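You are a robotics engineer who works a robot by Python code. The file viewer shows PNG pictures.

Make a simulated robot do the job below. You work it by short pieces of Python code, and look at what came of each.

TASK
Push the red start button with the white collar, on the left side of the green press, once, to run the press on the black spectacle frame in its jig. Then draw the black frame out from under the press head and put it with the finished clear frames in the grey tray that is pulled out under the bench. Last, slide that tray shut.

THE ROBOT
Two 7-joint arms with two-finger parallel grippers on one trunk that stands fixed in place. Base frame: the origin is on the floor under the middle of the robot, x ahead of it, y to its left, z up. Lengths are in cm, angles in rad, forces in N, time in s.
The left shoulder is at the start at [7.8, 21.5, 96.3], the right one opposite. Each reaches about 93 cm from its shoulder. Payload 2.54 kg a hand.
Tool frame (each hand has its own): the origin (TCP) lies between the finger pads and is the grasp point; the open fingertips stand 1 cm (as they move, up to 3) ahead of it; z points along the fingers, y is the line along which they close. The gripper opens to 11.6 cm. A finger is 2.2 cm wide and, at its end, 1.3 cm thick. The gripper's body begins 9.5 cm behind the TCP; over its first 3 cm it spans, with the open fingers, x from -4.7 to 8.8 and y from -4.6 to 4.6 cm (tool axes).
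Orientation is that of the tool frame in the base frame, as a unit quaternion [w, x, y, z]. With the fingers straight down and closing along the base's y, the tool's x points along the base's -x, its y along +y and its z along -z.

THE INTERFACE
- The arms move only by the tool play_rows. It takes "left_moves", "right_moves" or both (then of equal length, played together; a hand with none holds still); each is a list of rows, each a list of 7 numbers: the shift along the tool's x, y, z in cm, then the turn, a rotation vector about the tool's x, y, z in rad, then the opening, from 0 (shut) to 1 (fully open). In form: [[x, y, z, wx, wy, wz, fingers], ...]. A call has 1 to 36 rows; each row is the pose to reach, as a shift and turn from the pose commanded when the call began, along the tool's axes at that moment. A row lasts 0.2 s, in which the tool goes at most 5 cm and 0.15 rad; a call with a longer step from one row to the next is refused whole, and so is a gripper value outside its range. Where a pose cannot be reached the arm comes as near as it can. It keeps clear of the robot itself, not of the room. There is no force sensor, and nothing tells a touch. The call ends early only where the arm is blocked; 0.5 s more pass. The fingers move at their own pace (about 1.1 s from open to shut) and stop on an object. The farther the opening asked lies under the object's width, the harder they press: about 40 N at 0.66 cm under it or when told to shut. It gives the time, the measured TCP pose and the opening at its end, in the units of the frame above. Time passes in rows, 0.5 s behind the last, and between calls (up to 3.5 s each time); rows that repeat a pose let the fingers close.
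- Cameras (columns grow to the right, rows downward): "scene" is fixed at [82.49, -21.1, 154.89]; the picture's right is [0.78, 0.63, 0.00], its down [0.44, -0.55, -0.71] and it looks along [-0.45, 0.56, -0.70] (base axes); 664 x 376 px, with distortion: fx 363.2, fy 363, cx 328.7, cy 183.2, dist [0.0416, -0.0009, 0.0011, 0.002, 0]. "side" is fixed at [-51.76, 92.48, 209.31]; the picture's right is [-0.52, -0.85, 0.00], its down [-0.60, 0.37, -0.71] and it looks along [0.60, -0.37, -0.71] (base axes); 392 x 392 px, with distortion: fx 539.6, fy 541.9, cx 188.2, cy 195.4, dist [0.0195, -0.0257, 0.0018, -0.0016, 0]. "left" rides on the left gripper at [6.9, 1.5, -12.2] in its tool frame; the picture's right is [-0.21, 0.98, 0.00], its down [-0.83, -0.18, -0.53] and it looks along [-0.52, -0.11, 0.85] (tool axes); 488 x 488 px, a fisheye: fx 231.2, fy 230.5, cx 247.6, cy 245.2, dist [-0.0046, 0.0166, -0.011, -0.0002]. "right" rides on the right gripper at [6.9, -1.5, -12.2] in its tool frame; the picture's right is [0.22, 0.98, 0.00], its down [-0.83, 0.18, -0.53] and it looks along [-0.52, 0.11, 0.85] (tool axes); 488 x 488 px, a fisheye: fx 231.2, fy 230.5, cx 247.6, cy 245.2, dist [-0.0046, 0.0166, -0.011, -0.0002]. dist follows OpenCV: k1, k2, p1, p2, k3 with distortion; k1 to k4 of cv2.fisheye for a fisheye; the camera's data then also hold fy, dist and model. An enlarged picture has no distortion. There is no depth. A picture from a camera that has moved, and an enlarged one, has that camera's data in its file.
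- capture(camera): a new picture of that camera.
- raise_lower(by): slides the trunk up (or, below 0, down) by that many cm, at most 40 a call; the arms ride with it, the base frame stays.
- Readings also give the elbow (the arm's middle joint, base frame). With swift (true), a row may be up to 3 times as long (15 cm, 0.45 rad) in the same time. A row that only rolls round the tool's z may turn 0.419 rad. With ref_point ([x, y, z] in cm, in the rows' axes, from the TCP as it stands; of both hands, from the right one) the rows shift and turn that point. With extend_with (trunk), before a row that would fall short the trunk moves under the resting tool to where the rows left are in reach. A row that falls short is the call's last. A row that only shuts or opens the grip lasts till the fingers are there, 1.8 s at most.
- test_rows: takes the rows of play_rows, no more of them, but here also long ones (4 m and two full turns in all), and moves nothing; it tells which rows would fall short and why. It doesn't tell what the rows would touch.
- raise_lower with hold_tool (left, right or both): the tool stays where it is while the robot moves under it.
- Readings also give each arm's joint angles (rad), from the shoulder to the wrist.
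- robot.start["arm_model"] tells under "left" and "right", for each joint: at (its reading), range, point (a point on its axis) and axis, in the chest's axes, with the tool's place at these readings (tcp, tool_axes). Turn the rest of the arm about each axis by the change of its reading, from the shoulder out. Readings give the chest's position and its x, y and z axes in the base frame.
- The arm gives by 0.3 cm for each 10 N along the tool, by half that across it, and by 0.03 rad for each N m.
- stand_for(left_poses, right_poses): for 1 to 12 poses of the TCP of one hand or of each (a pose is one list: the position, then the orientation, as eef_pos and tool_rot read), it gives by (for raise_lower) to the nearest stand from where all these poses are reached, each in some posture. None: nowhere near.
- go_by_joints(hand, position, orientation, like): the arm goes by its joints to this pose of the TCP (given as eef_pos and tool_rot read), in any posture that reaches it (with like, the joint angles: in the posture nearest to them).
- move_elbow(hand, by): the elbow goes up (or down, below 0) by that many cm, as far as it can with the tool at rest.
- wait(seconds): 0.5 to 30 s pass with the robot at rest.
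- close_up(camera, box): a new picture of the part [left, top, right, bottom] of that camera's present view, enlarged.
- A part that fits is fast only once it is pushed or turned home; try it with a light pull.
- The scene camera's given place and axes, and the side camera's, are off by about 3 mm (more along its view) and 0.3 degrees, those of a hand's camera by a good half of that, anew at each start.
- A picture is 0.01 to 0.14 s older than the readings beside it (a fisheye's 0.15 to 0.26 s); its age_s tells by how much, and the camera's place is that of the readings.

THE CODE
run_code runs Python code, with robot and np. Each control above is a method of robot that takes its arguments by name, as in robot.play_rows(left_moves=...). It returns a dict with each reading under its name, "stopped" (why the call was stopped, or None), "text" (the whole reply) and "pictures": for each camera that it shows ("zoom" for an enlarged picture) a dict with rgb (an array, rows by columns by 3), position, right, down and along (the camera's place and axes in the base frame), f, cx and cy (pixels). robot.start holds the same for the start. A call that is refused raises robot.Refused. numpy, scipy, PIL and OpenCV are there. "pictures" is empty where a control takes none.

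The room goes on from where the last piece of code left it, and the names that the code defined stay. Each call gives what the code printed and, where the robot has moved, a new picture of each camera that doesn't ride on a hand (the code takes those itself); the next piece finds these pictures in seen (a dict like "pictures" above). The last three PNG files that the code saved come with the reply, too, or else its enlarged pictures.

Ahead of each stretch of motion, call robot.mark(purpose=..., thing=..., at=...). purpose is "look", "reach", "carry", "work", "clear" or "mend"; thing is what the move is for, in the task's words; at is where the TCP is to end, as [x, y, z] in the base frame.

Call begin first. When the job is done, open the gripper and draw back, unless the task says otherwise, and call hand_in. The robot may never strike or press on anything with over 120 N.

Request:
begin()

```text
The code runs in /workdir/runs/start0.
time_s: 0.0
left_eef_pos: [30.81, 46.54, 116.05]
left_tool_rot: [-0.001, 0.0, 1.0, 0.001]
left_gripper_width: 11.6
left_joint angles: [2.461, -0.202, 1.304, 1.422, 0.677, 2.011, 1.581]
left_elbow: [28.98, 16.59, 123.7]
right_eef_pos: [33.39, 0.26, 115.38]
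right_tool_rot: [0.0, 0.0, 1.0, 0.0]
right_gripper_width: 11.6
right_joint angles: [2.461, 0.291, -1.374, 1.456, -0.686, 2.011, -1.676]
right_elbow: [28.85, -29.84, 122.91]
trunk travel left (down, up): [-20.0, 8.9]
chest position: [4.75, -0.04, 96.44]
chest axes: [[1.0, 0.0004, 0.0], [-0.0004, 1.0, 0.0], [0.0, 0.0, 1.0]]
at 0 s; pictures: scene, side
```

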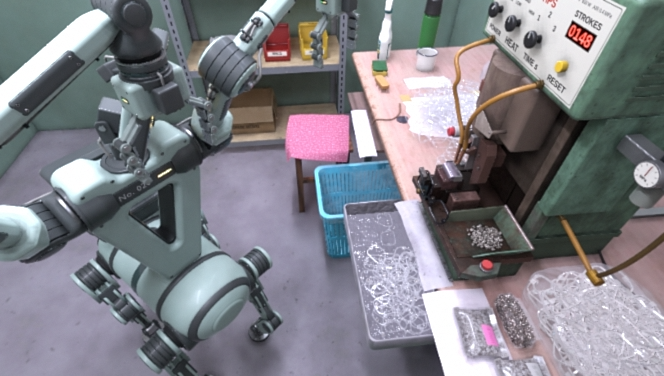

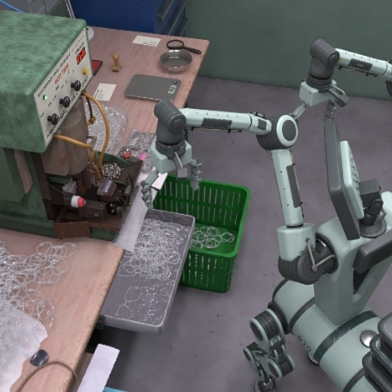

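```python
import json
print(robot.start.keys())
for k,v in robot.start.items():
    if k not in('pictures','text','arm_model'): print(k,v)
print(robot.start['arm_model'])
for c,p in robot.start['pictures'].items():
    print(c,{k:v for k,v in p.items() if k!='rgb'})
r=robot.close_up(camera='scene',box=[390,110,550,290])
z1=r['pictures']['zoom'];print({k:v for k,v in z1.items() if k!='rgb'},z1['rgb'].shape)
r=robot.close_up(camera='side',box=[40,130,160,250])
z2=r['pictures']['zoom'];print({k:v for k,v in z2.items() if k!='rgb'},z2['rgb'].shape)
r=robot.close_up(camera='scene',box=[320,180,490,370])
z3=r['pictures']['zoom']
```

```text
dict_keys(['stopped', 'text', 'time_s', 'left_eef_pos', 'left_tool_rot', 'left_gripper_width', 'left_joint angles', 'left_elbow', 'right_eef_pos', 'right_tool_rot', 'right_gripper_width', 'right_joint angles', 'right_elbow', 'trunk travel left (down, up)', 'chest position', 'chest axes', 'pictures', 'arm_model'])
stopped None
time_s 0.0
left_eef_pos [30.81, 46.54, 116.05]
left_tool_rot [-0.001, 0.0, 1.0, 0.001]
left_gripper_width 11.6
left_joint angles [2.461, -0.202, 1.304, 1.422, 0.677, 2.011, 1.581]
left_elbow [28.98, 16.59, 123.7]
right_eef_pos [33.39, 0.26, 115.38]
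right_tool_rot [0.0, 0.0, 1.0, 0.0]
right_gripper_width 11.6
right_joint angles [2.461, 0.291, -1.374, 1.456, -0.686, 2.011, -1.676]
right_elbow [28.85, -29.84, 122.91]
trunk travel left (down, up) [-20.0, 8.9]
chest position [4.75, -0.04, 96.44]
chest axes [[1.0, 0.0004, 0.0], [-0.0004, 1.0, 0.0], [0.0, 0.0, 1.0]]
{'left': {'at': [2.46039, -0.20263, 1.30359, 1.42175, 0.67649, 2.00992, 1.58127], 'range': [[-1.15192, 2.96706], [-0.40143, 2.56563], [-2.56563, 2.56563], [0.03491, 2.51327], [-2.86234, 2.86234], [-2.00713, 2.00713], [-3.00197, 3.00197]], 'point': [[3.0, 15.06, 0.0], [3.0, 21.5, 0.0], [9.48, 19.39, 7.99], [24.42, 16.35, 27.27], [25.77, 25.51, 33.32], [25.99, 46.42, 43.18], [26.0, 46.43, 37.68]], 'axis': [[0.0, -1.0, 0.0], [-0.7768, 0.0, 0.6297], [-0.6169, 0.2012, -0.7609], [-0.7827, -0.2586, 0.5661], [-0.0096, -0.9045, -0.4264], [-0.9999, 0.0107, -0.0003], [-0.0003, -0.0014, 1.0]], 'slides': [False, False, False, False, False, False, False], 'tcp': [26.0, 46.45, 19.68], 'tool_axes': [[-1.0, 0.0002, -0.0003], [0.0002, 1.0, 0.0014], [0.0003, 0.0014, -1.0]]}, 'right': {'at': [2.46109, 0.29182, -1.3734, 1.45543, -0.68591, 2.00992, -1.67552], 'range': [[-1.15192, 2.96706], [-0.40143, 2.56563], [-2.56563, 2.56563], [0.03491, 2.51327], [-2.86234, 2.86234], [-2.00713, 2.00713], [-3.00197, 3.00197]], 'point': [[3.0, -15.06, 0.0], [3.0, -21.5, 0.0], [9.33, -24.52, 7.82], [24.14, -29.69, 26.74], [26.36, -20.69, 32.78], [28.53, 0.12, 42.63], [28.53, 0.12, 37.13]], 'axis': [[0.0, -1.0, 0.0], [0.7773, 0.0, -0.6291], [0.6025, -0.2877, 0.7444], [-0.7977, -0.1879, 0.5731], [0.0942, 0.8998, 0.4261], [-0.9946, 0.104, 0.0001], [0.0, 0.001, -1.0]], 'slides': [False, False, False, False, False, False, False], 'tcp': [28.53, 0.14, 19.13], 'tool_axes': [[-1.0, -0.0005, 0.0], [-0.0005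, 1.0, 0.001], [0.0, 0.001, -1.0]]}}
scene {'position': array([ 82.49, -21.1 , 154.89]), 'right': array([0.7805, 0.6252, 0.    ]), 'down': array([ 0.4371, -0.5457, -0.7149]), 'along': array([-0.4469,  0.558 , -0.6992]), 'f': 363.2, 'cx': 328.7, 'cy': 183.2, 'fy': 363.0, 'dist': array([ 0.0416, -0.0009,  0.0011,  0.002 ,  0.    ]), 'model': 'radial', 'age_s': 0.067}
right {'position': array([ 26.43,  -1.35, 127.67]), 'right': array([-2.168e-01,  9.762e-01,  8.000e-04]), 'down': array([0.8261, 0.1829, 0.5331]), 'along': array([ 0.5203,  0.1162, -0.846 ]), 'f': 231.2, 'cx': 247.6, 'cy': 245.2, 'fy': 230.5, 'dist': array([-0.0046,  0.0166, -0.011 , -0.0002]), 'model': 'fisheye', 'age_s': 0.214}
left {'position': array([ 24.  ,  47.9 , 128.23]), 'right': array([0.2144, 0.9767, 0.0014]), 'down': array([ 0.8255, -0.182 ,  0.5342]), 'along': array([ 0.522 , -0.1133, -0.8454]), 'f': 231.2, 'cx': 247.6, 'cy': 245.2, 'fy': 230.5, 'dist': array([-0.0046,  0.0166, -0.011 , -0.0002]), 'model': 'fisheye', 'age_s': 0.205}
side {'position': array([-51.76,  92.48, 209.31]), 'right': array([-0.5243, -0.8516,  0.    ]), 'down': array([-0.6007,  0.3698, -0.7088]), 'along': array([ 0.6036, -0.3716, -0.7054]), 'f': 539.6, 'cx': 188.2, 'cy': 195.4, 'fy': 541.9, 'dist': array([ 0.0195, -0.0257,  0.0018, -0.0016,  0.    ]), 'model': 'radial', 'age_s': 0.05}
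{'position': array([ 82.49, -21.1 , 154.89]), 'right': array([0.7805, 0.6252, 0.    ]), 'down': array([ 0.4371, -0.5457, -0.7149]), 'along': array([-0.4469,  0.558 , -0.6992]), 'f': 763.5, 'cx': 39.6, 'cy': 153.4, 'age_s': 0.067} (377, 664, 3)
{'position': array([-51.76,  92.48, 209.31]), 'right': array([-0.5243, -0.8516,  0.    ]), 'down': array([-0.6007,  0.3698, -0.7088]), 'along': array([ 0.6036, -0.3716, -0.7054]), 'f': 1767.1, 'cx': 484.0, 'cy': 213.6, 'age_s': 0.05} (392, 392, 3)
at 0 s; pictures: 002_zoom.png, 003_zoom.png, 004_zoom.png
```

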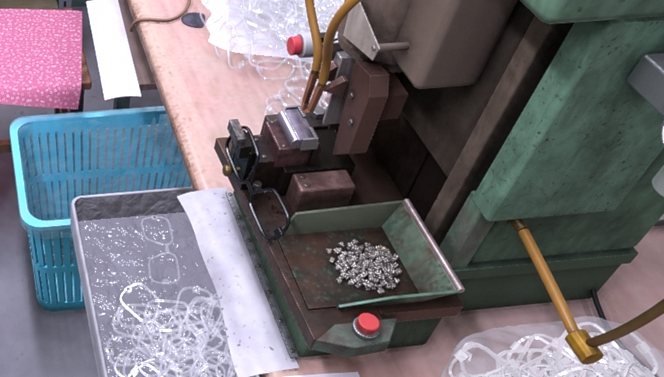

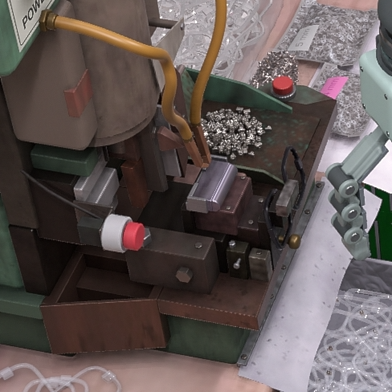

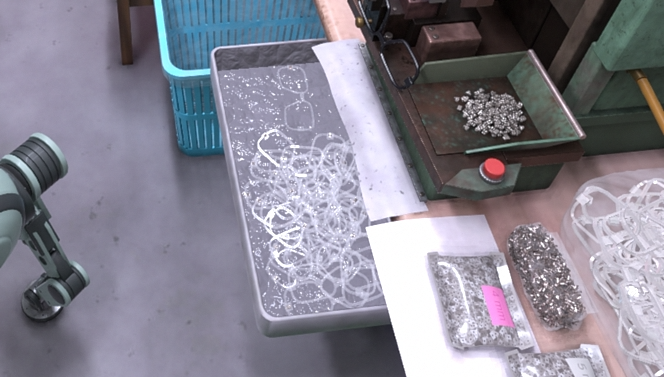

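```python
from PIL import Image
import cv2
def save(p,name,s=1):
    im=Image.fromarray(p['rgb'] if isinstance(p,dict) else p)
    if s!=1: im=im.resize((int(im.width*s),int(im.height*s)),Image.LANCZOS)
    im.save(name)
S=robot.start['pictures']
save(S['left'],'l.png',2);save(S['right'],'r.png',2)
r=robot.close_up(camera='scene',box=[395,160,505,222])
z4=r['pictures']['zoom'];save(z4,'z4.png',1.5)
```

```text
at 0 s; pictures: l.png, r.png, z4.png
```

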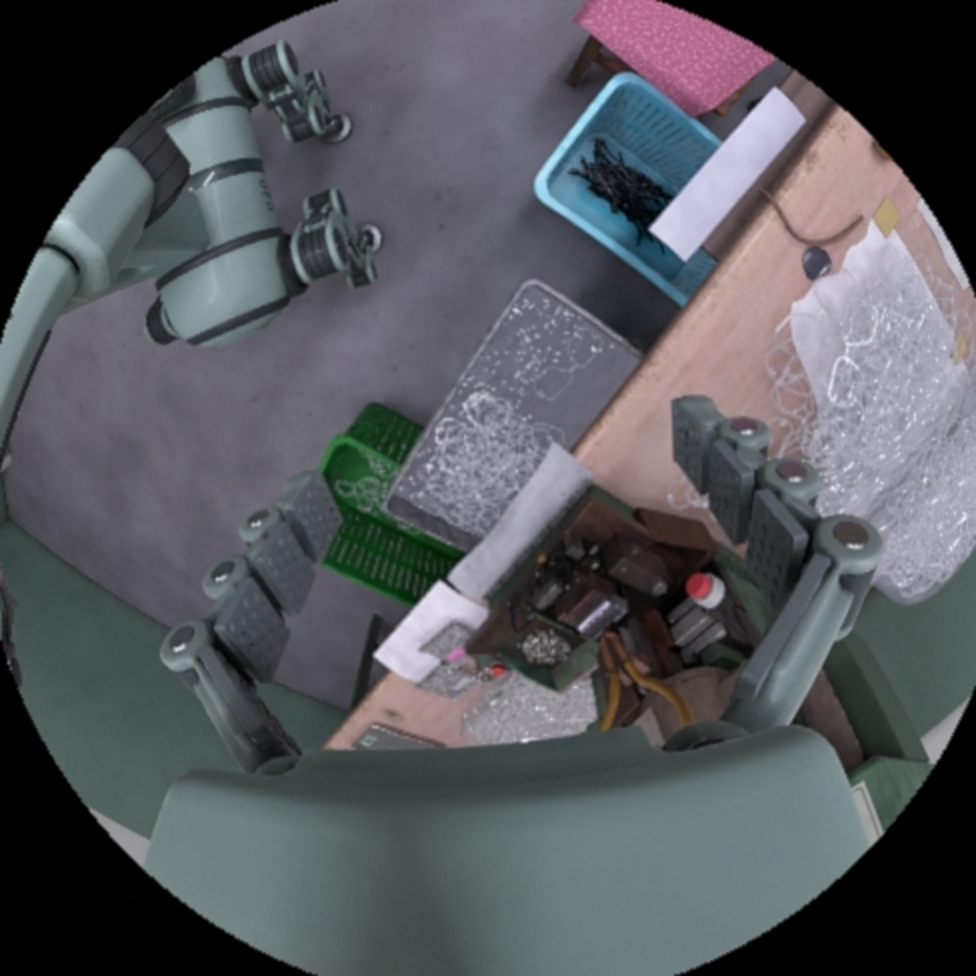

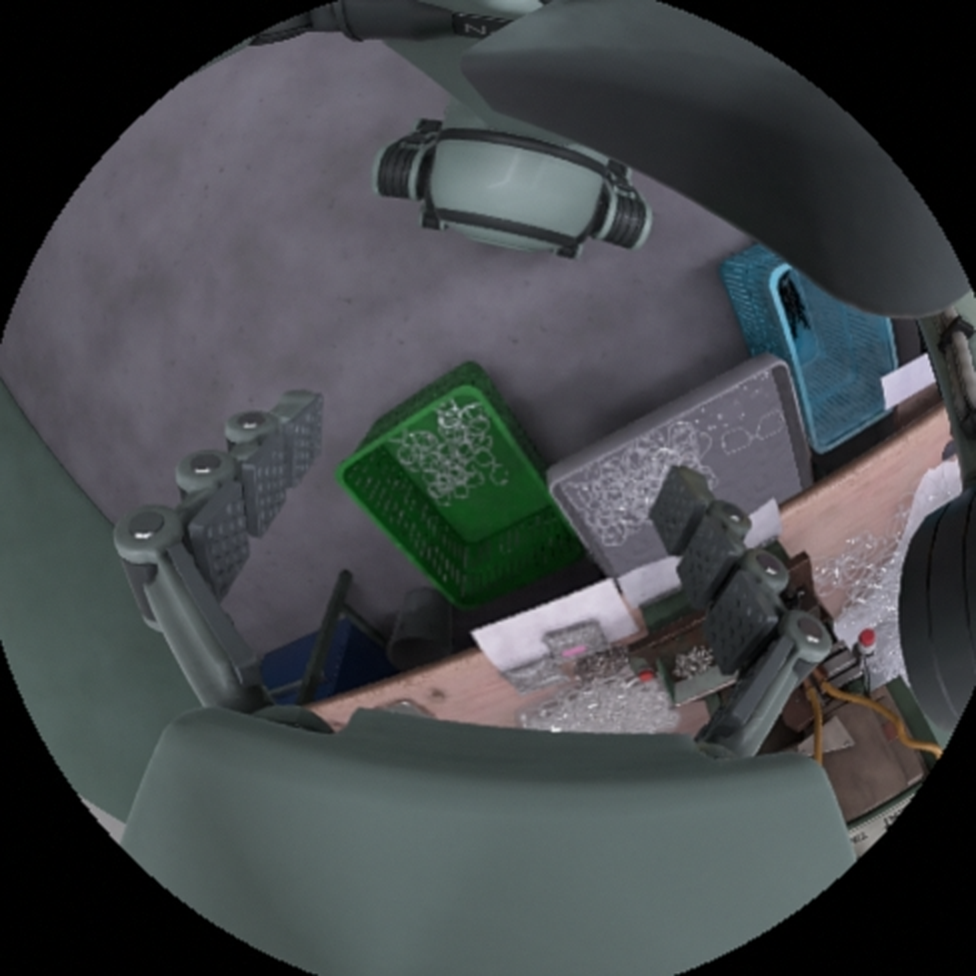

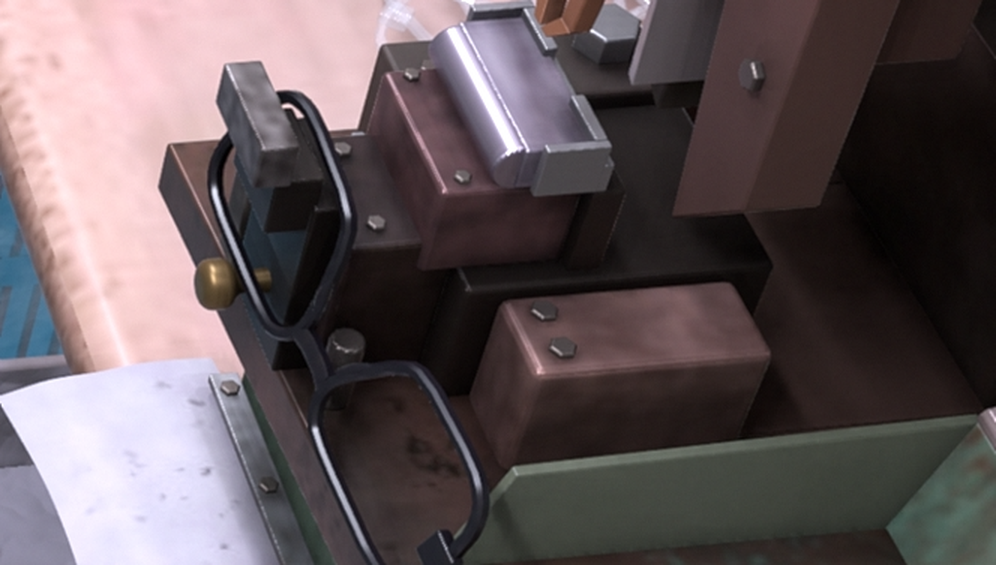

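```python
def zoom(cam,box,name,s=1):
    r=robot.close_up(camera=cam,box=box)
    z=r['pictures']['zoom']
    save(z,name,s)
    print(name,z['rgb'].shape,z['f'],z['cx'],z['cy'])
    return z
z5=zoom('scene',[385,165,495,235],'z5.png',2)
z6=zoom('side',[85,160,150,225],'z6.png',2.5)
z7=zoom('left',[240,255,325,340],'z7.png',2)
```

```text
z5.png (377, 664, 3) 1958.3 -262.6 97.9
z6.png (392, 392, 3) 3260.4 622.5 213.3
z7.png (488, 488, 3) 1183.0 45.5 -50.3
at 0 s; pictures: z5.png, z6.png, z7.png
```

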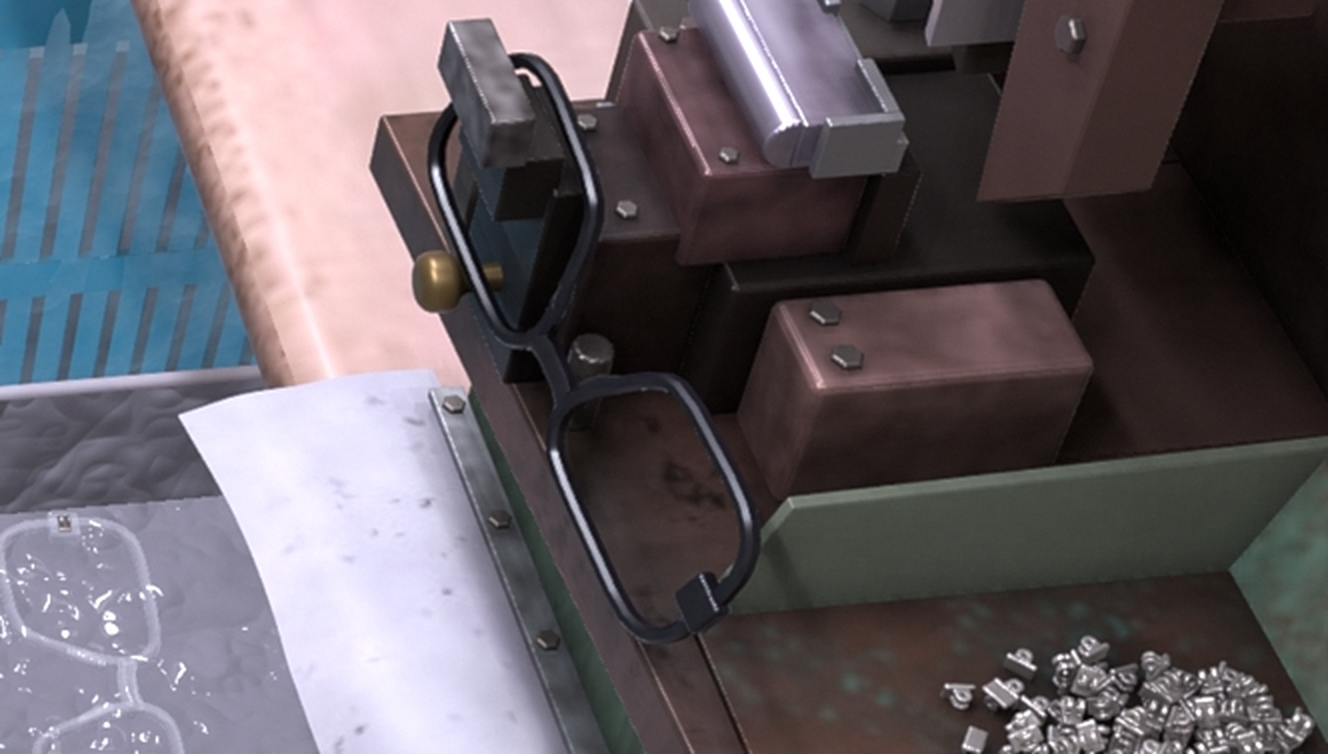

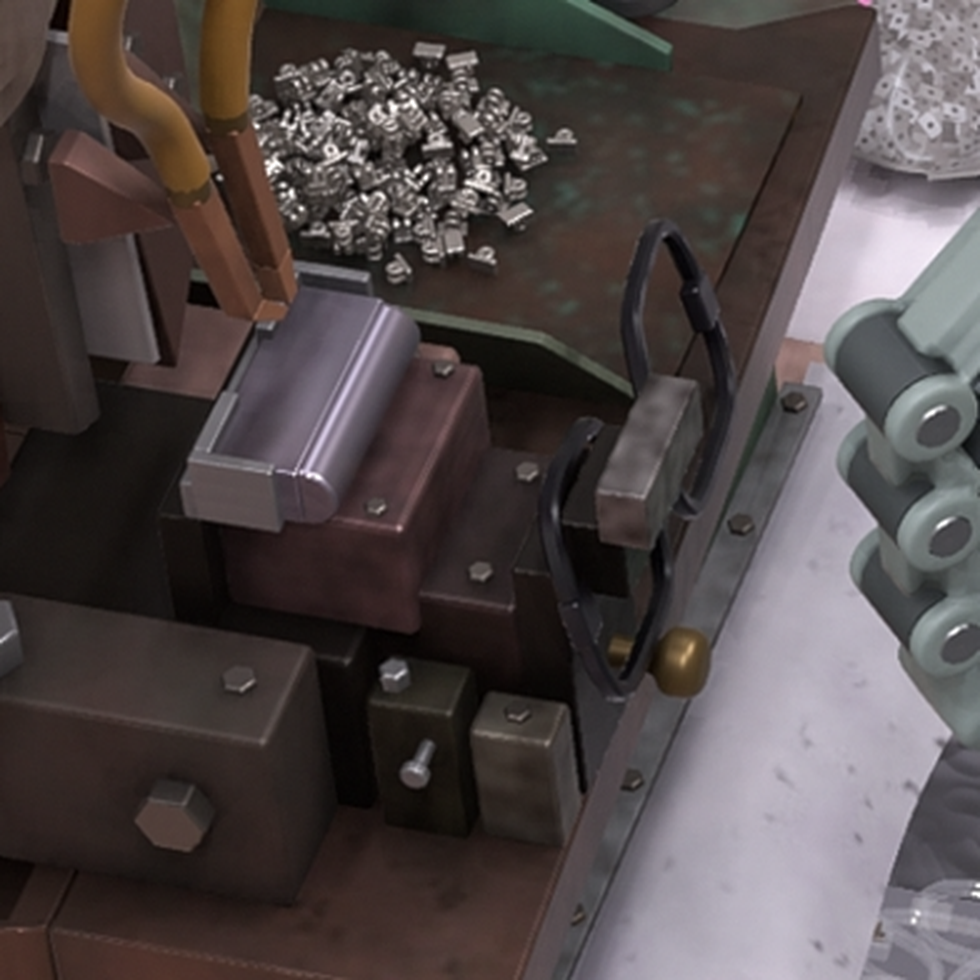

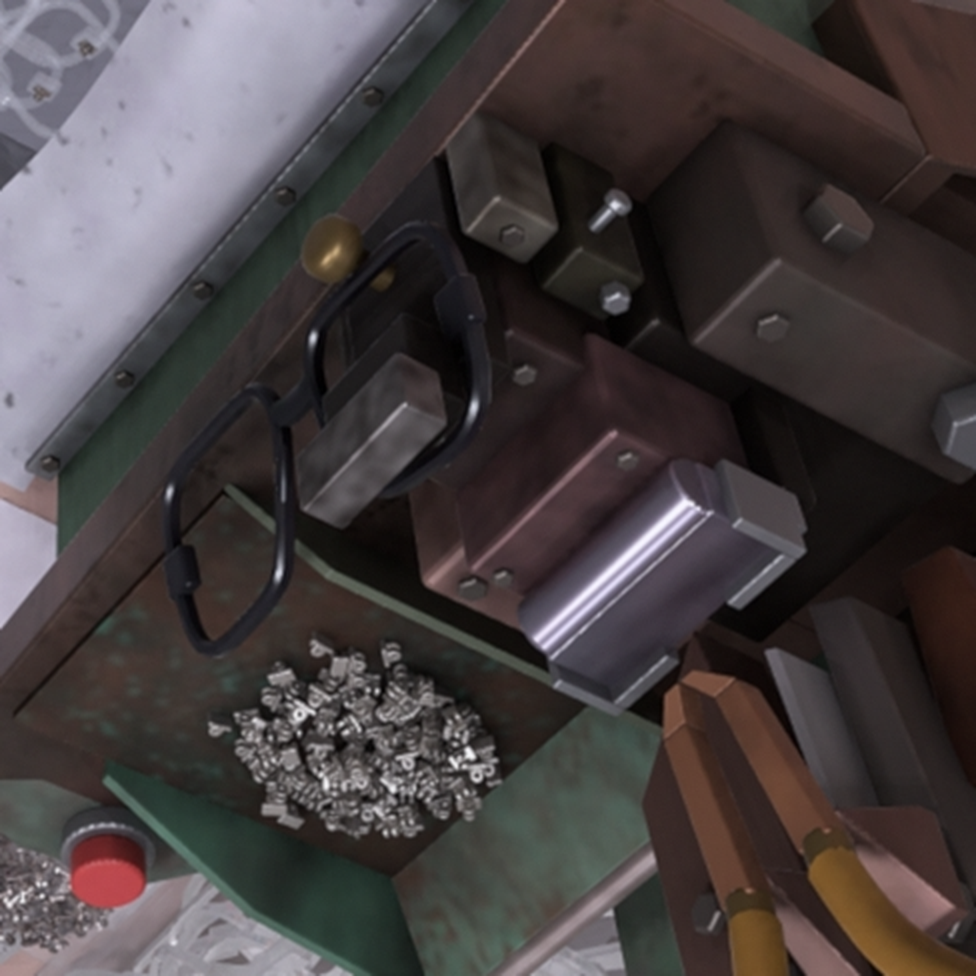

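```python
np.set_printoptions(precision=2,suppress=True,linewidth=150)
def ray(p,u,v,s=1):
    u=(u+.5)/s-.5; v=(v+.5)/s-.5
    fy=p.get('fy',p['f'])
    if 'dist' in p and p.get('model') in('radial','fisheye'):
        K=np.array([[p['f'],0,p['cx']],[0,fy,p['cy']],[0,0,1.]])
        pt=np.array([[[u,v]]],float)
        if p['model']=='fisheye': q=cv2.fisheye.undistortPoints(pt,K,np.array(p['dist'],float))[0,0]
        else: q=cv2.undistortPoints(pt,K,np.array(p['dist'],float))[0,0]
    else: q=[(u-p['cx'])/p['f'],(v-p['cy'])/fy]
    d=np.array(p['right'])*q[0]+np.array(p['down'])*q[1]+np.array(p['along'])
    return np.array(p['position'],float),d/np.linalg.norm(d)
def tri(*rs):
    A=np.zeros((3,3));b=np.zeros(3)
    for o,d in rs:
        M=np.eye(3)-np.outer(d,d);A+=M;b+=M@o
    x=np.linalg.solve(A,b)
    return x,np.array([np.linalg.norm(np.cross(x-o,d)) for o,d in rs])
def proj(p,X,s=1):
    X=np.atleast_2d(X)-np.array(p['position'])
    c=np.stack([X@np.array(p['right']),X@np.array(p['down']),X@np.array(p['along'])],1)
    fy=p.get('fy',p['f'])
    K=np.array([[p['f'],0,p['cx']],[0,fy,p['cy']],[0,0,1.]])
    if 'dist' in p and p.get('model')=='fisheye':
        uv=cv2.fisheye.projectPoints(c[None],np.zeros(3),np.zeros(3),K,np.array(p['dist'],float))[0][0]
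    elif 'dist' in p and p.get('model')=='radial':
        uv=cv2.projectPoints(c,np.zeros(3),np.zeros(3),K,np.array(p['dist'],float))[0][:,0]
    else: uv=np.stack([c[:,0]/c[:,2]*p['f']+p['cx'],c[:,1]/c[:,2]*fy+p['cy']],1)
    return (uv+.5)*s-.5
def onz(r,z):
    o,d=r;return o+d*(z-o[2])/d[2]
def T(name,a=None,b=None,c=None):
    rs=[]
    if a: rs.append(ray(z5,*a,2))
    if b: rs.append(ray(z6,*b,2.5))
    if c: rs.append(ray(z7,*c,2))
    x,e=tri(*rs);print(name,x,e);return x
T('cap LF',(447,20),(647,498),(404,403))
T('cap LB',(491,20),(597,490),(447,425))
T('cap RB',(535,123),(650,376),(344,528))
T('cap RF',(489,124),(699,381),(303,508))
T('knob',(436,282),(682,661),(333,249))
T('bolt1',(587,120),(481,570),(524,374))
T('bolt2',(669,33),(375,505),(628,461))
T('bolt3',(729,154),(444,367),(503,577))
T('hinge R',(701,599),(701,305),(183,570))
T('strip bolt1',(453,403),None,(284,197))
T('strip bolt1',(498,519),(740,522),(202,291))
T('strip bolt1',(498,519),(740,522),(124,379))
T('strip bolt1',(546,639),(740,522),(124,379))
T('strip bolt1',None,(794,400),(50,464))
zb1=zoom('scene',[425,112,485,146],'zb1.png',1.5)
zb2=zoom('side',[58,180,98,220],'zb2.png',2.5)
zb3=zoom('left',[325,270,385,330],'zb3.png',2)
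```

```text
cap LF [57.63 46.69 93.89] [0.28 0.11 0.34]
cap LB [58.42 47.42 93.85] [0.3  0.12 0.37]
cap RB [60.88 44.96 93.8 ] [0.31 0.12 0.38]
cap RF [60.11 44.22 93.86] [0.33 0.08 0.36]
knob [59.32 45.58 87.09] [0.32 0.1  0.35]
bolt1 [60.65 49.24 90.58] [0.27 0.1  0.31]
bolt2 [61.48 50.98 92.67] [0.31 0.11 0.33]
bolt3 [64.43 48.01 92.66] [0.28 0.1  0.32]
hinge R [68.77 40.29 87.17] [0.23 0.12 0.32]
strip bolt1 [60.48 44.7  84.11] [0.02 0.02]
strip bolt1 [63.4  41.97 84.59] [0.31 0.87 0.69]
strip bolt1 [63.8  40.94 85.47] [0.3  1.07 0.96]
strip bolt1 [65.84 40.29 83.3 ] [0.28 0.83 0.73]
strip bolt1 [74.99 35.5  76.81] [0.15 0.15]
zb1.png (377, 664, 3) 4024.7 -1055.6 785.8
zb2.png (392, 392, 3) 5308.5 1278.0 151.4
zb3.png (488, 488, 3) 1336.5 -467.1 -126.5
at 0 s; pictures: zb1.png, zb2.png, zb3.png
```

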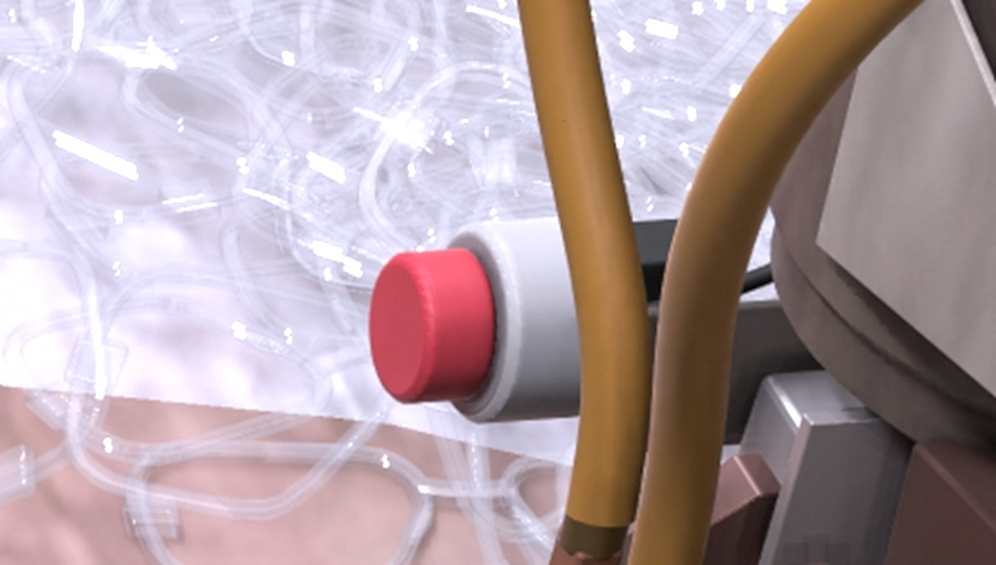

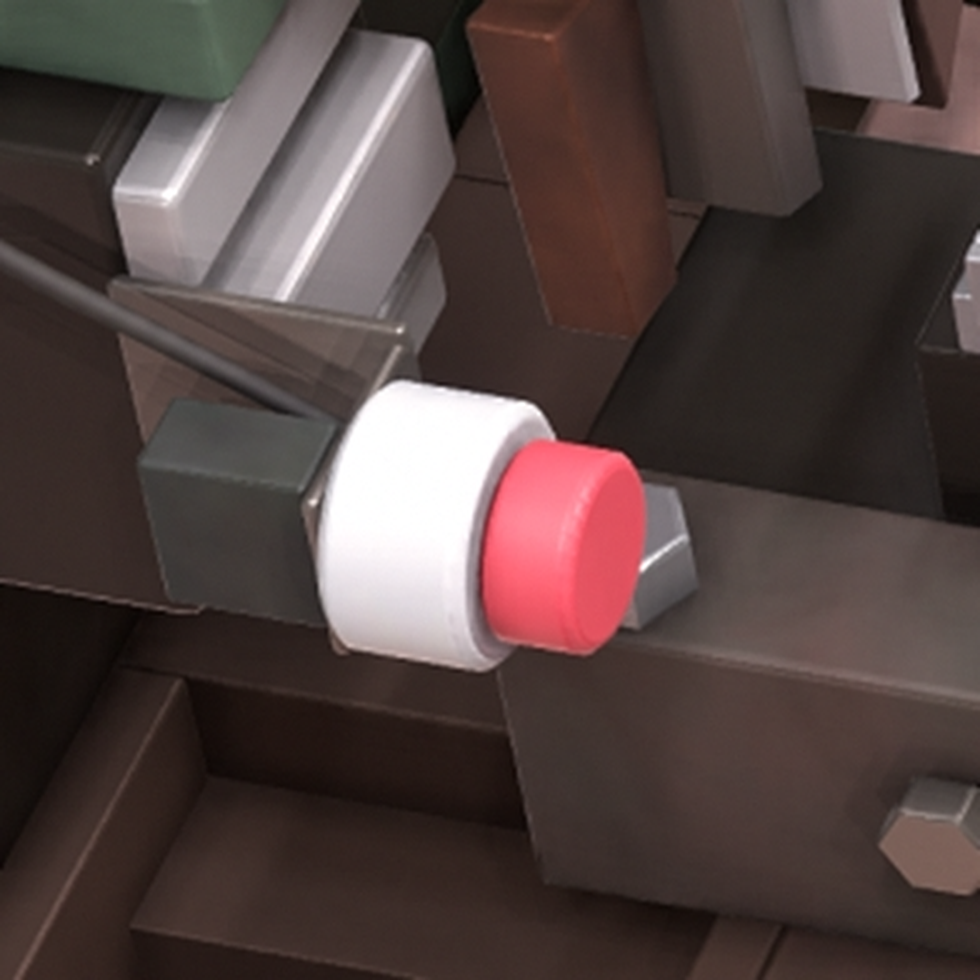

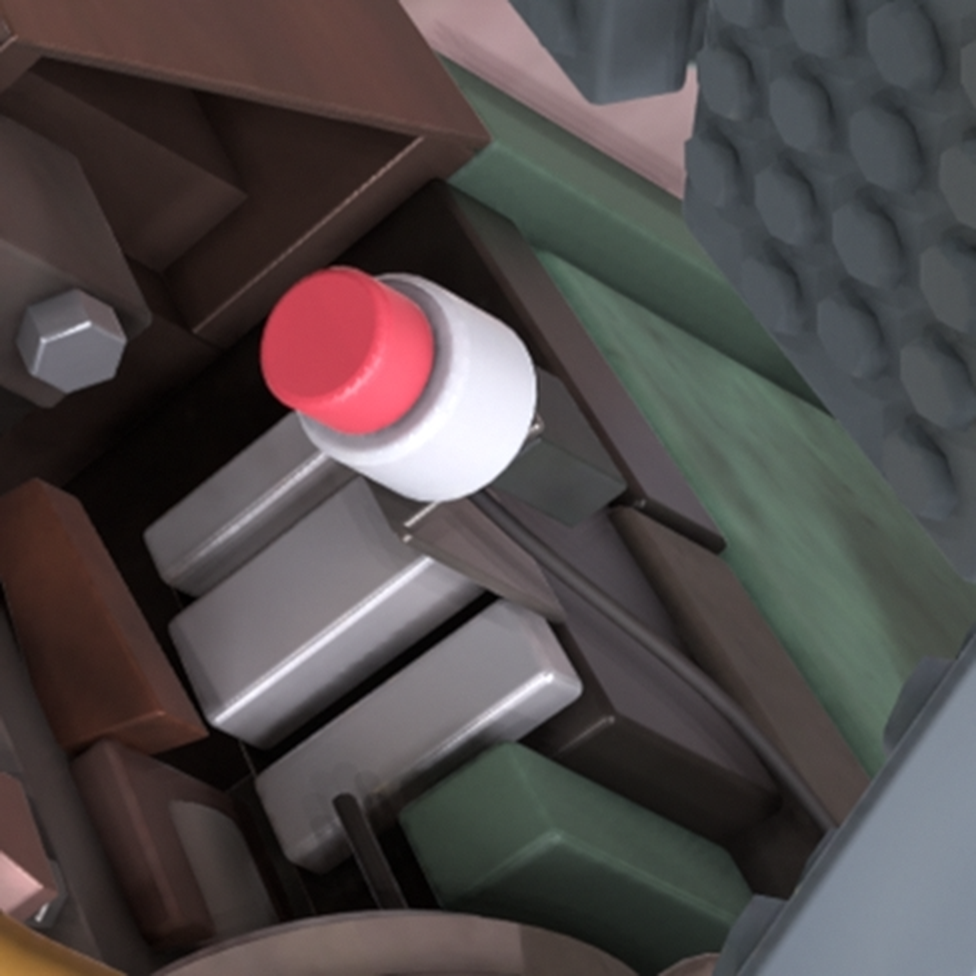

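```python
B,e=tri(ray(zb1,396,327,1.5),ray(zb2,609,556,2.5),ray(zb3,318,335,2));print(B,e)
a=np.radians(45)
N=np.array([np.cos(a),np.sin(a),0]);L=np.array([-np.sin(a),np.cos(a),0]);U=np.array([0,0,1.])
def pl(x): return np.array([x@N,x@L,x[2]])
def lp(n,l,z): return n*N+l*L+z*U
print(pl(B))
zc1=zoom('scene',[400,0,664,230],'zc1.png',2)
zc2=zoom('side',[0,0,200,270],'zc2.png',2.5)
zc3=zoom('side',[70,170,240,350],'zc3.png',2.5)
```

```text
[58.09 60.79 96.9 ] [0.33 0.14 0.37]
[84.06  1.91 96.9 ]
zc1.png (377, 664, 3) 600.2 103.4 299.5
zc2.png (392, 392, 3) 787.2 297.8 283.7
zc3.png (392, 392, 3) 1183.0 268.4 55.3
at 0 s; pictures: zc1.png, zc2.png, zc3.png
```

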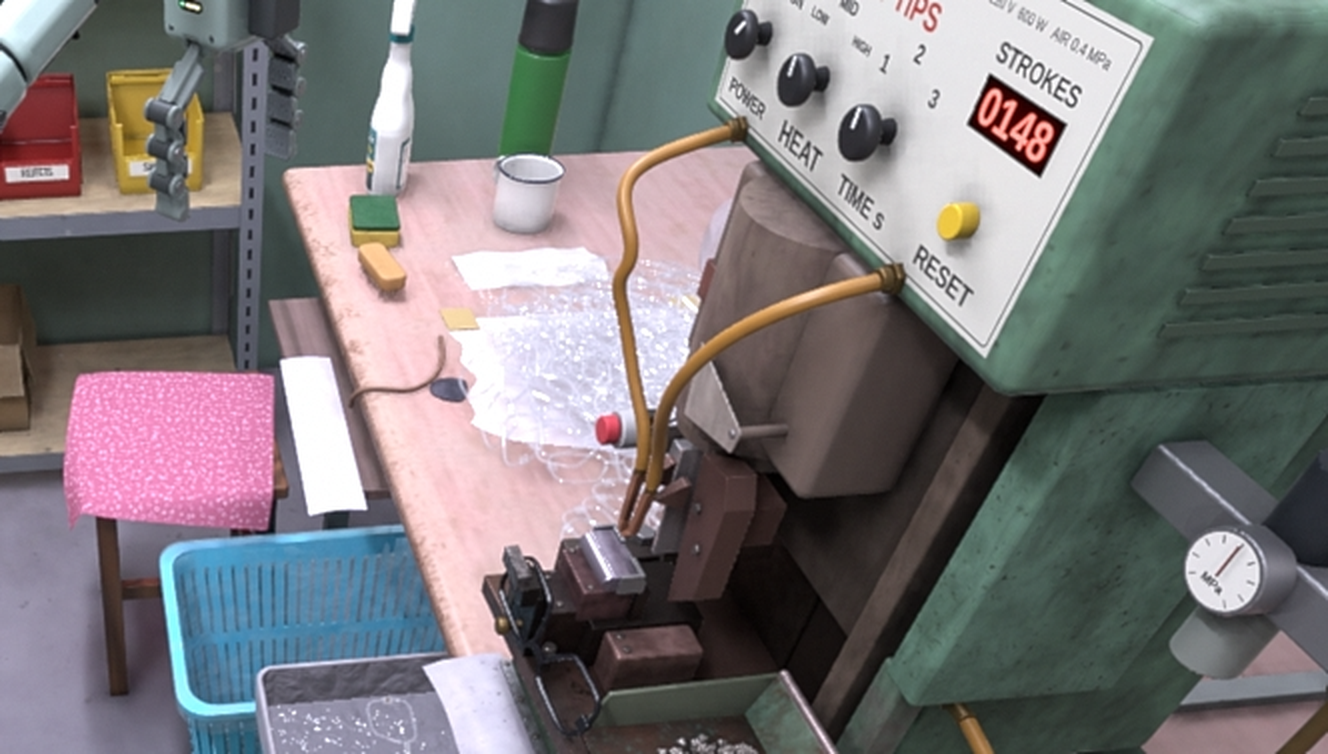

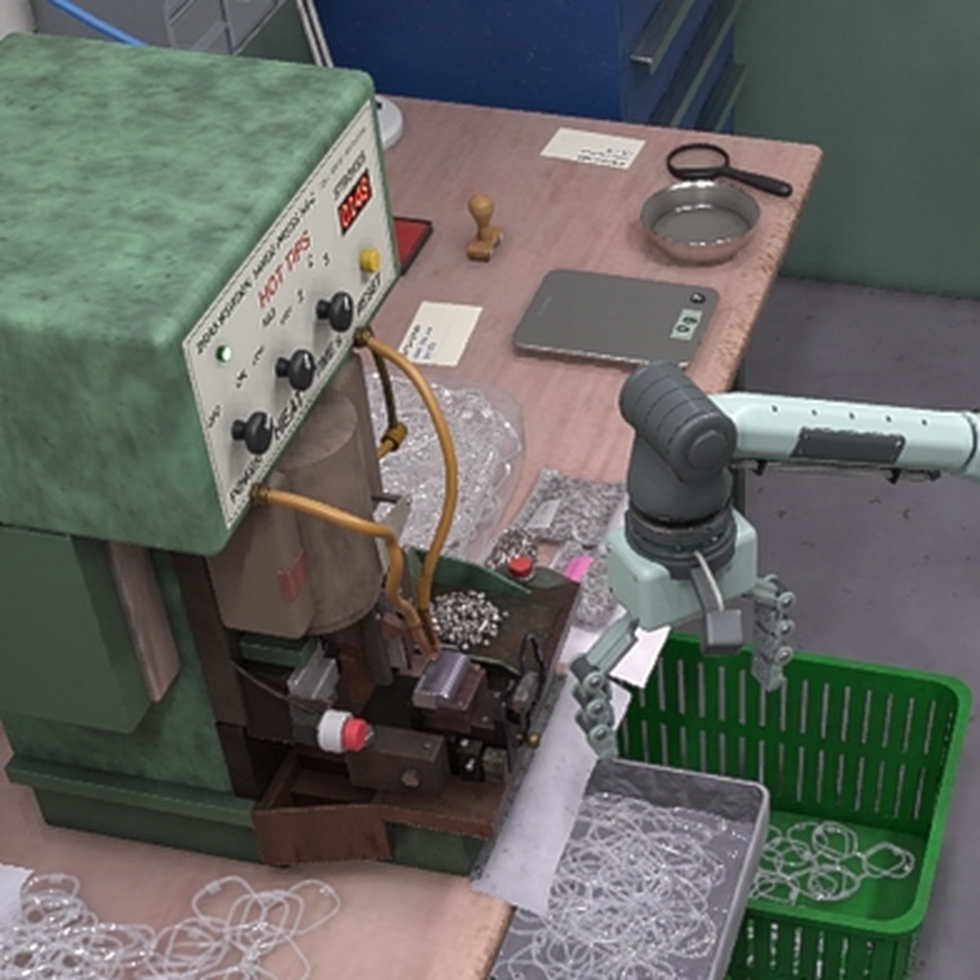

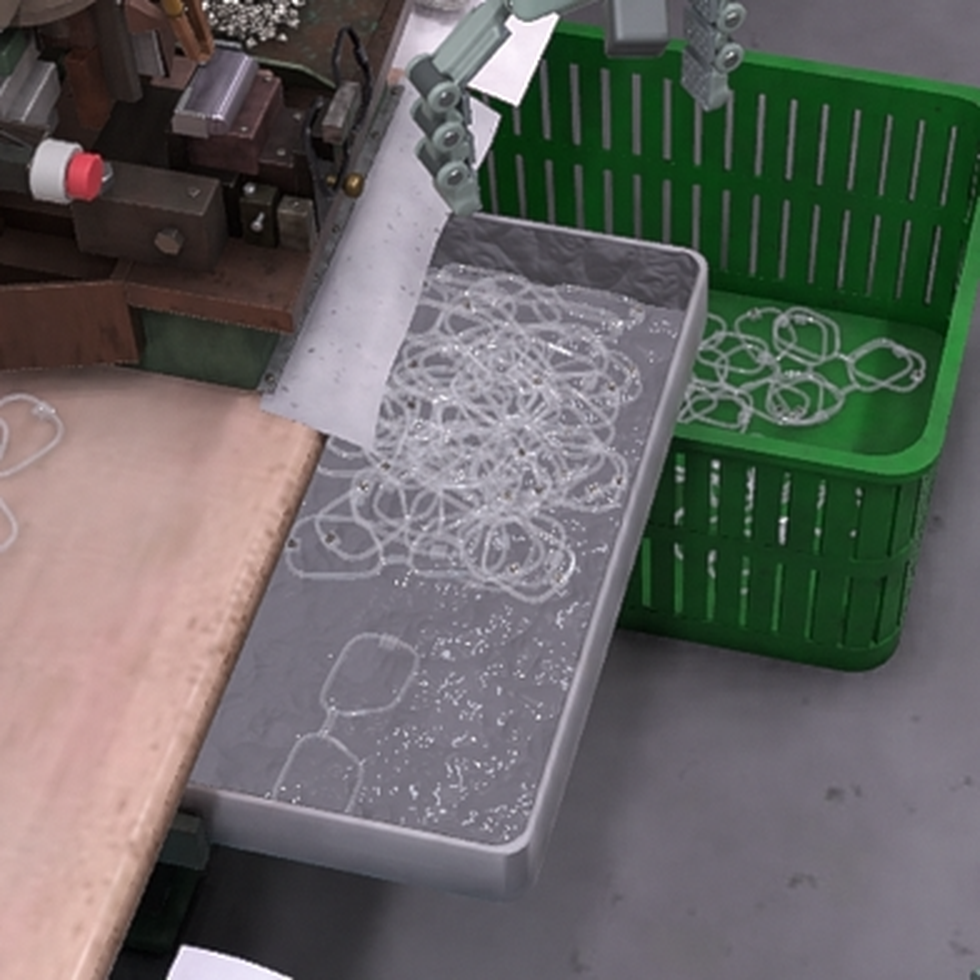

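```python
def bright(p,g=0.6):
    return (255*(p['rgb']/255.)**g).astype(np.uint8)
def zoomb(cam,box,name,s=1,g=0.6):
    r=robot.close_up(camera=cam,box=box)
    z=r['pictures']['zoom']
    save(bright(z,g),name,s)
    print(name,z['rgb'].shape,z['f'],z['cx'],z['cy'])
    return z
zd1=zoomb('scene',[400,164,470,204],'zd1.png',2)
zd2=zoomb('side',[112,172,147,210],'zd2.png',2.5)
zd3=zoomb('left',[252,270,292,316],'zd3.png',2)
```

```text
zd1.png (377, 664, 3) 3432.1 -666.1 180.9
zd2.png (392, 392, 3) 5590.3 803.4 241.0
zd3.png (488, 488, 3) 1820.5 43.5 -147.1
at 0 s; pictures: zd1.png, zd2.png, zd3.png
```

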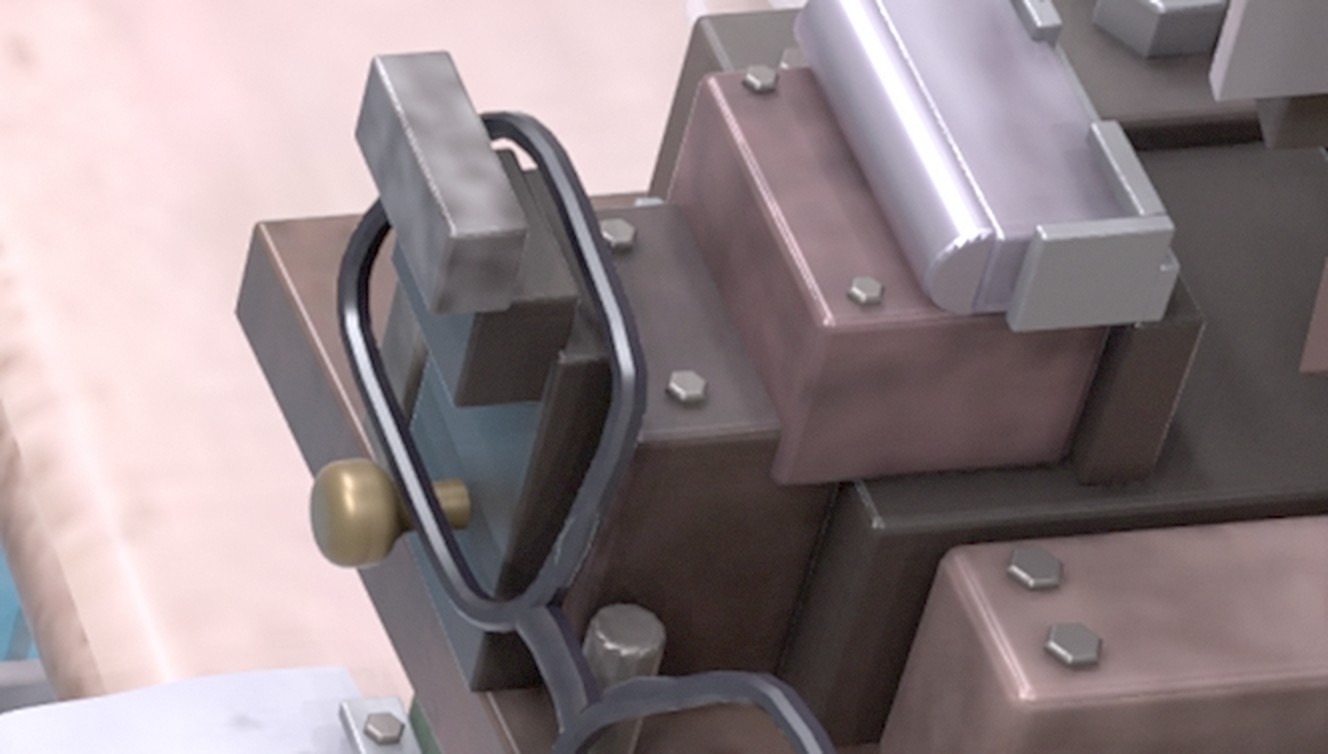

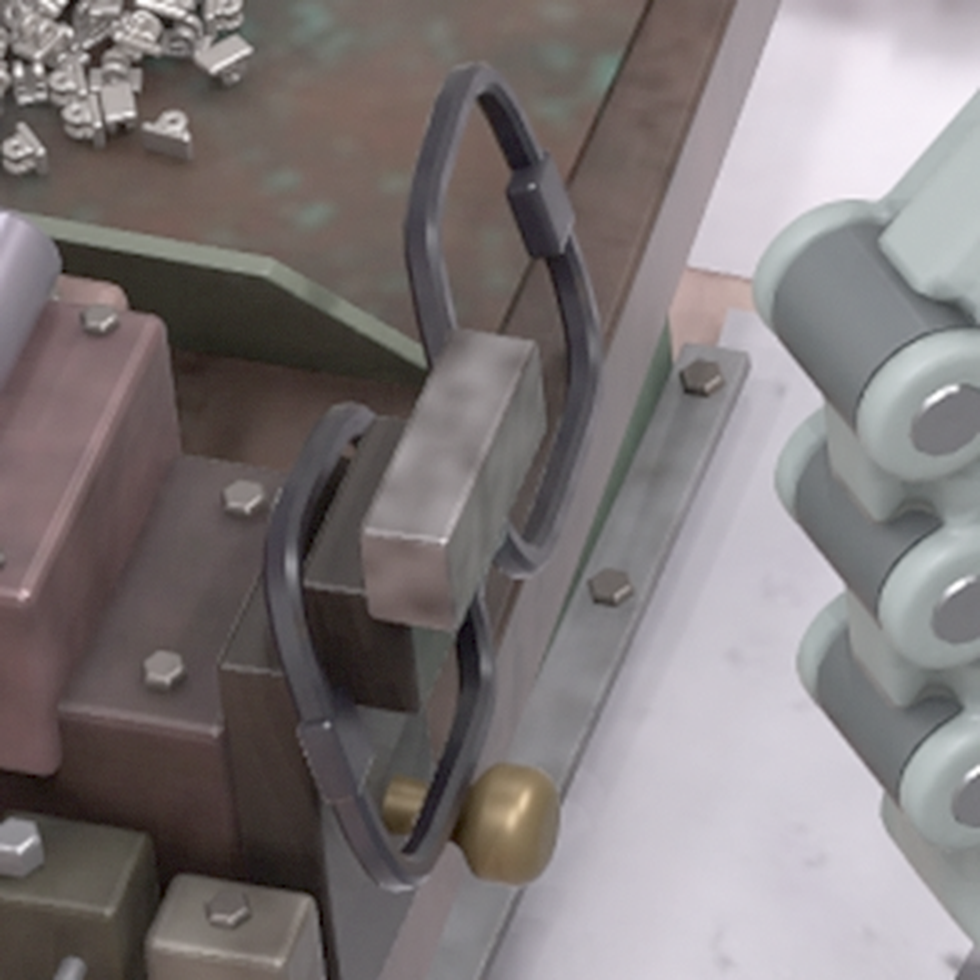

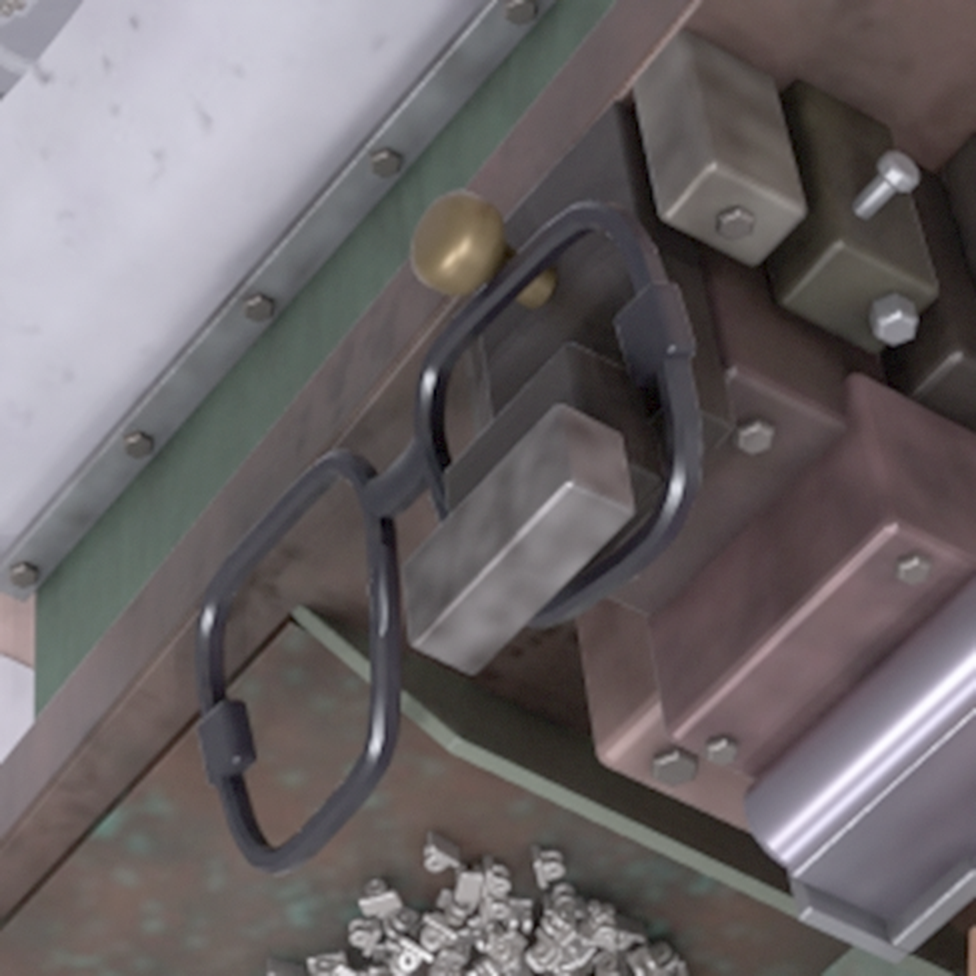

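```python
from scipy.spatial.transform import Rotation as Rot
from scipy.optimize import least_squares
# tie points: (zd1, zd2, zd3)
tp={'capLF':((378,58),(446,540),(570,483)),'capLB':((446,53),(364,534),(632,513)),'capRB':((526,232),(458,330),(472,673)),'capRF':((456,237),(535,342),(412,646)),
'b1':((617,231),(163,667),(756,438)),'b3':((866,288),(99,318),(722,751)),'b4':((687,383),(243,495),None),'b2':((760,75),None,(914,570)),'knob':((355,512),(510,823),(460,244)),
'pegRB':((576,297),(378,419),None),'pegLB':((513,151),(304,583),(657,478)),'pegLFlow':(None,(417,711),(570,342)),'pegRFlow':((456,404),None,None),'plateLF':(None,(275,670),(728,430)),'capLFlow':((357,131),(453,630),(562,406)),'capRFlow':((436,312),(547,428),(407,565)),
'plateRF':((561,353),None,None)}
cams=[(zd1,2),(zd2,2.5),(zd3,2)]
for k,v in tp.items():
    rs=[ray(c,*q,s) for (c,s),q in zip(cams,v) if q]
    if len(rs)>1:
        x,e=tri(*rs);print(k,pl(x),e)
# small position corrections so that the rays meet
corr=[np.zeros(3) for _ in range(3)]
ks=['capLF','capLB','capRB','capRF','b1','b3','knob']
for it in range(1):
    acc=[[] for _ in range(3)]
    for k in ks:
        rs=[ray(c,*q,s) for (c,s),q in zip(cams,tp[k])]
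        x,e=tri(*rs)
        for i,(o,d) in enumerate(rs): acc[i].append((x-o)-((x-o)@d)*d)
    corr=[np.mean(a_,0) for a_ in acc]
print(corr)
def fix(p,i):
    q=dict(p);q['position']=np.array(p['position'])+corr[i];return q
cams=[(fix(zd1,0),2),(fix(zd2,1),2.5),(fix(zd3,2),2)]
P={}
for k,v in tp.items():
    rs=[ray(c,*q,s) for (c,s),q in zip(cams,v) if q]
    if len(rs)>1:
        x,e=tri(*rs);P[k]=x;print(k,pl(x),e)
```

```text
capLF [73.84 -7.8  93.85] [0.27 0.11 0.34]
capLB [74.82 -7.75 93.82] [0.29 0.15 0.37]
capRB [ 74.8  -11.28  93.83] [0.28 0.12 0.35]
capRF [ 73.85 -11.29  93.84] [0.26 0.13 0.34]
b1 [77.74 -8.07 90.56] [0.3  0.12 0.35]
b3 [ 79.53 -11.61  92.67] [0.29 0.12 0.34]
b4 [ 77.63 -11.03  90.4 ] [0.13 0.13]
b2 [79.47 -7.48 92.78] [0.31 0.31]
knob [74.19 -9.71 87.08] [0.29 0.11 0.36]
pegRB [ 75.75 -10.99  92.16] [0.12 0.12]
pegLB [75.85 -8.19 92.31] [0.25 0.13 0.32]
pegLFlow [74.57 -7.93 90.78] [0.19 0.19]
plateLF [75.69 -6.42 92.93] [0.37 0.37]
capLFlow [73.84 -7.72 92.46] [0.28 0.13 0.36]
capRFlow [ 73.83 -11.25  92.44] [0.24 0.12 0.34]
[array([0.16, 0.19, 0.14]), array([ 0.07, -0.05,  0.09]), array([-0.23, -0.13, -0.23])]
capLF [73.84 -7.79 93.85] [0.02 0.02 0.02]
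capLB [74.82 -7.75 93.82] [0.01 0.03 0.03]
capRB [ 74.81 -11.28  93.83] [0.   0.01 0.01]
capRF [ 73.85 -11.29  93.84] [0.02 0.01 0.01]
b1 [77.74 -8.08 90.56] [0.01 0.01 0.  ]
b3 [ 79.53 -11.62  92.65] [0.01 0.02 0.01]
b4 [ 77.73 -11.09  90.58] [0.01 0.01]
b2 [79.5  -7.42 92.67] [0.01 0.01]
knob [74.18 -9.69 87.1 ] [0.01 0.01 0.02]
pegRB [ 75.85 -11.05  92.33] [0. 0.]
pegLB [75.85 -8.19 92.31] [0.04 0.   0.04]
pegLFlow [74.55 -8.1  90.5 ] [0.03 0.03]
plateLF [75.72 -6.64 92.59] [0.15 0.15]
capLFlow [73.83 -7.71 92.47] [0.   0.02 0.01]
capRFlow [ 73.83 -11.24  92.44] [0.04 0.05 0.03]
at 0 s; pictures: none, as the robot has not moved
```

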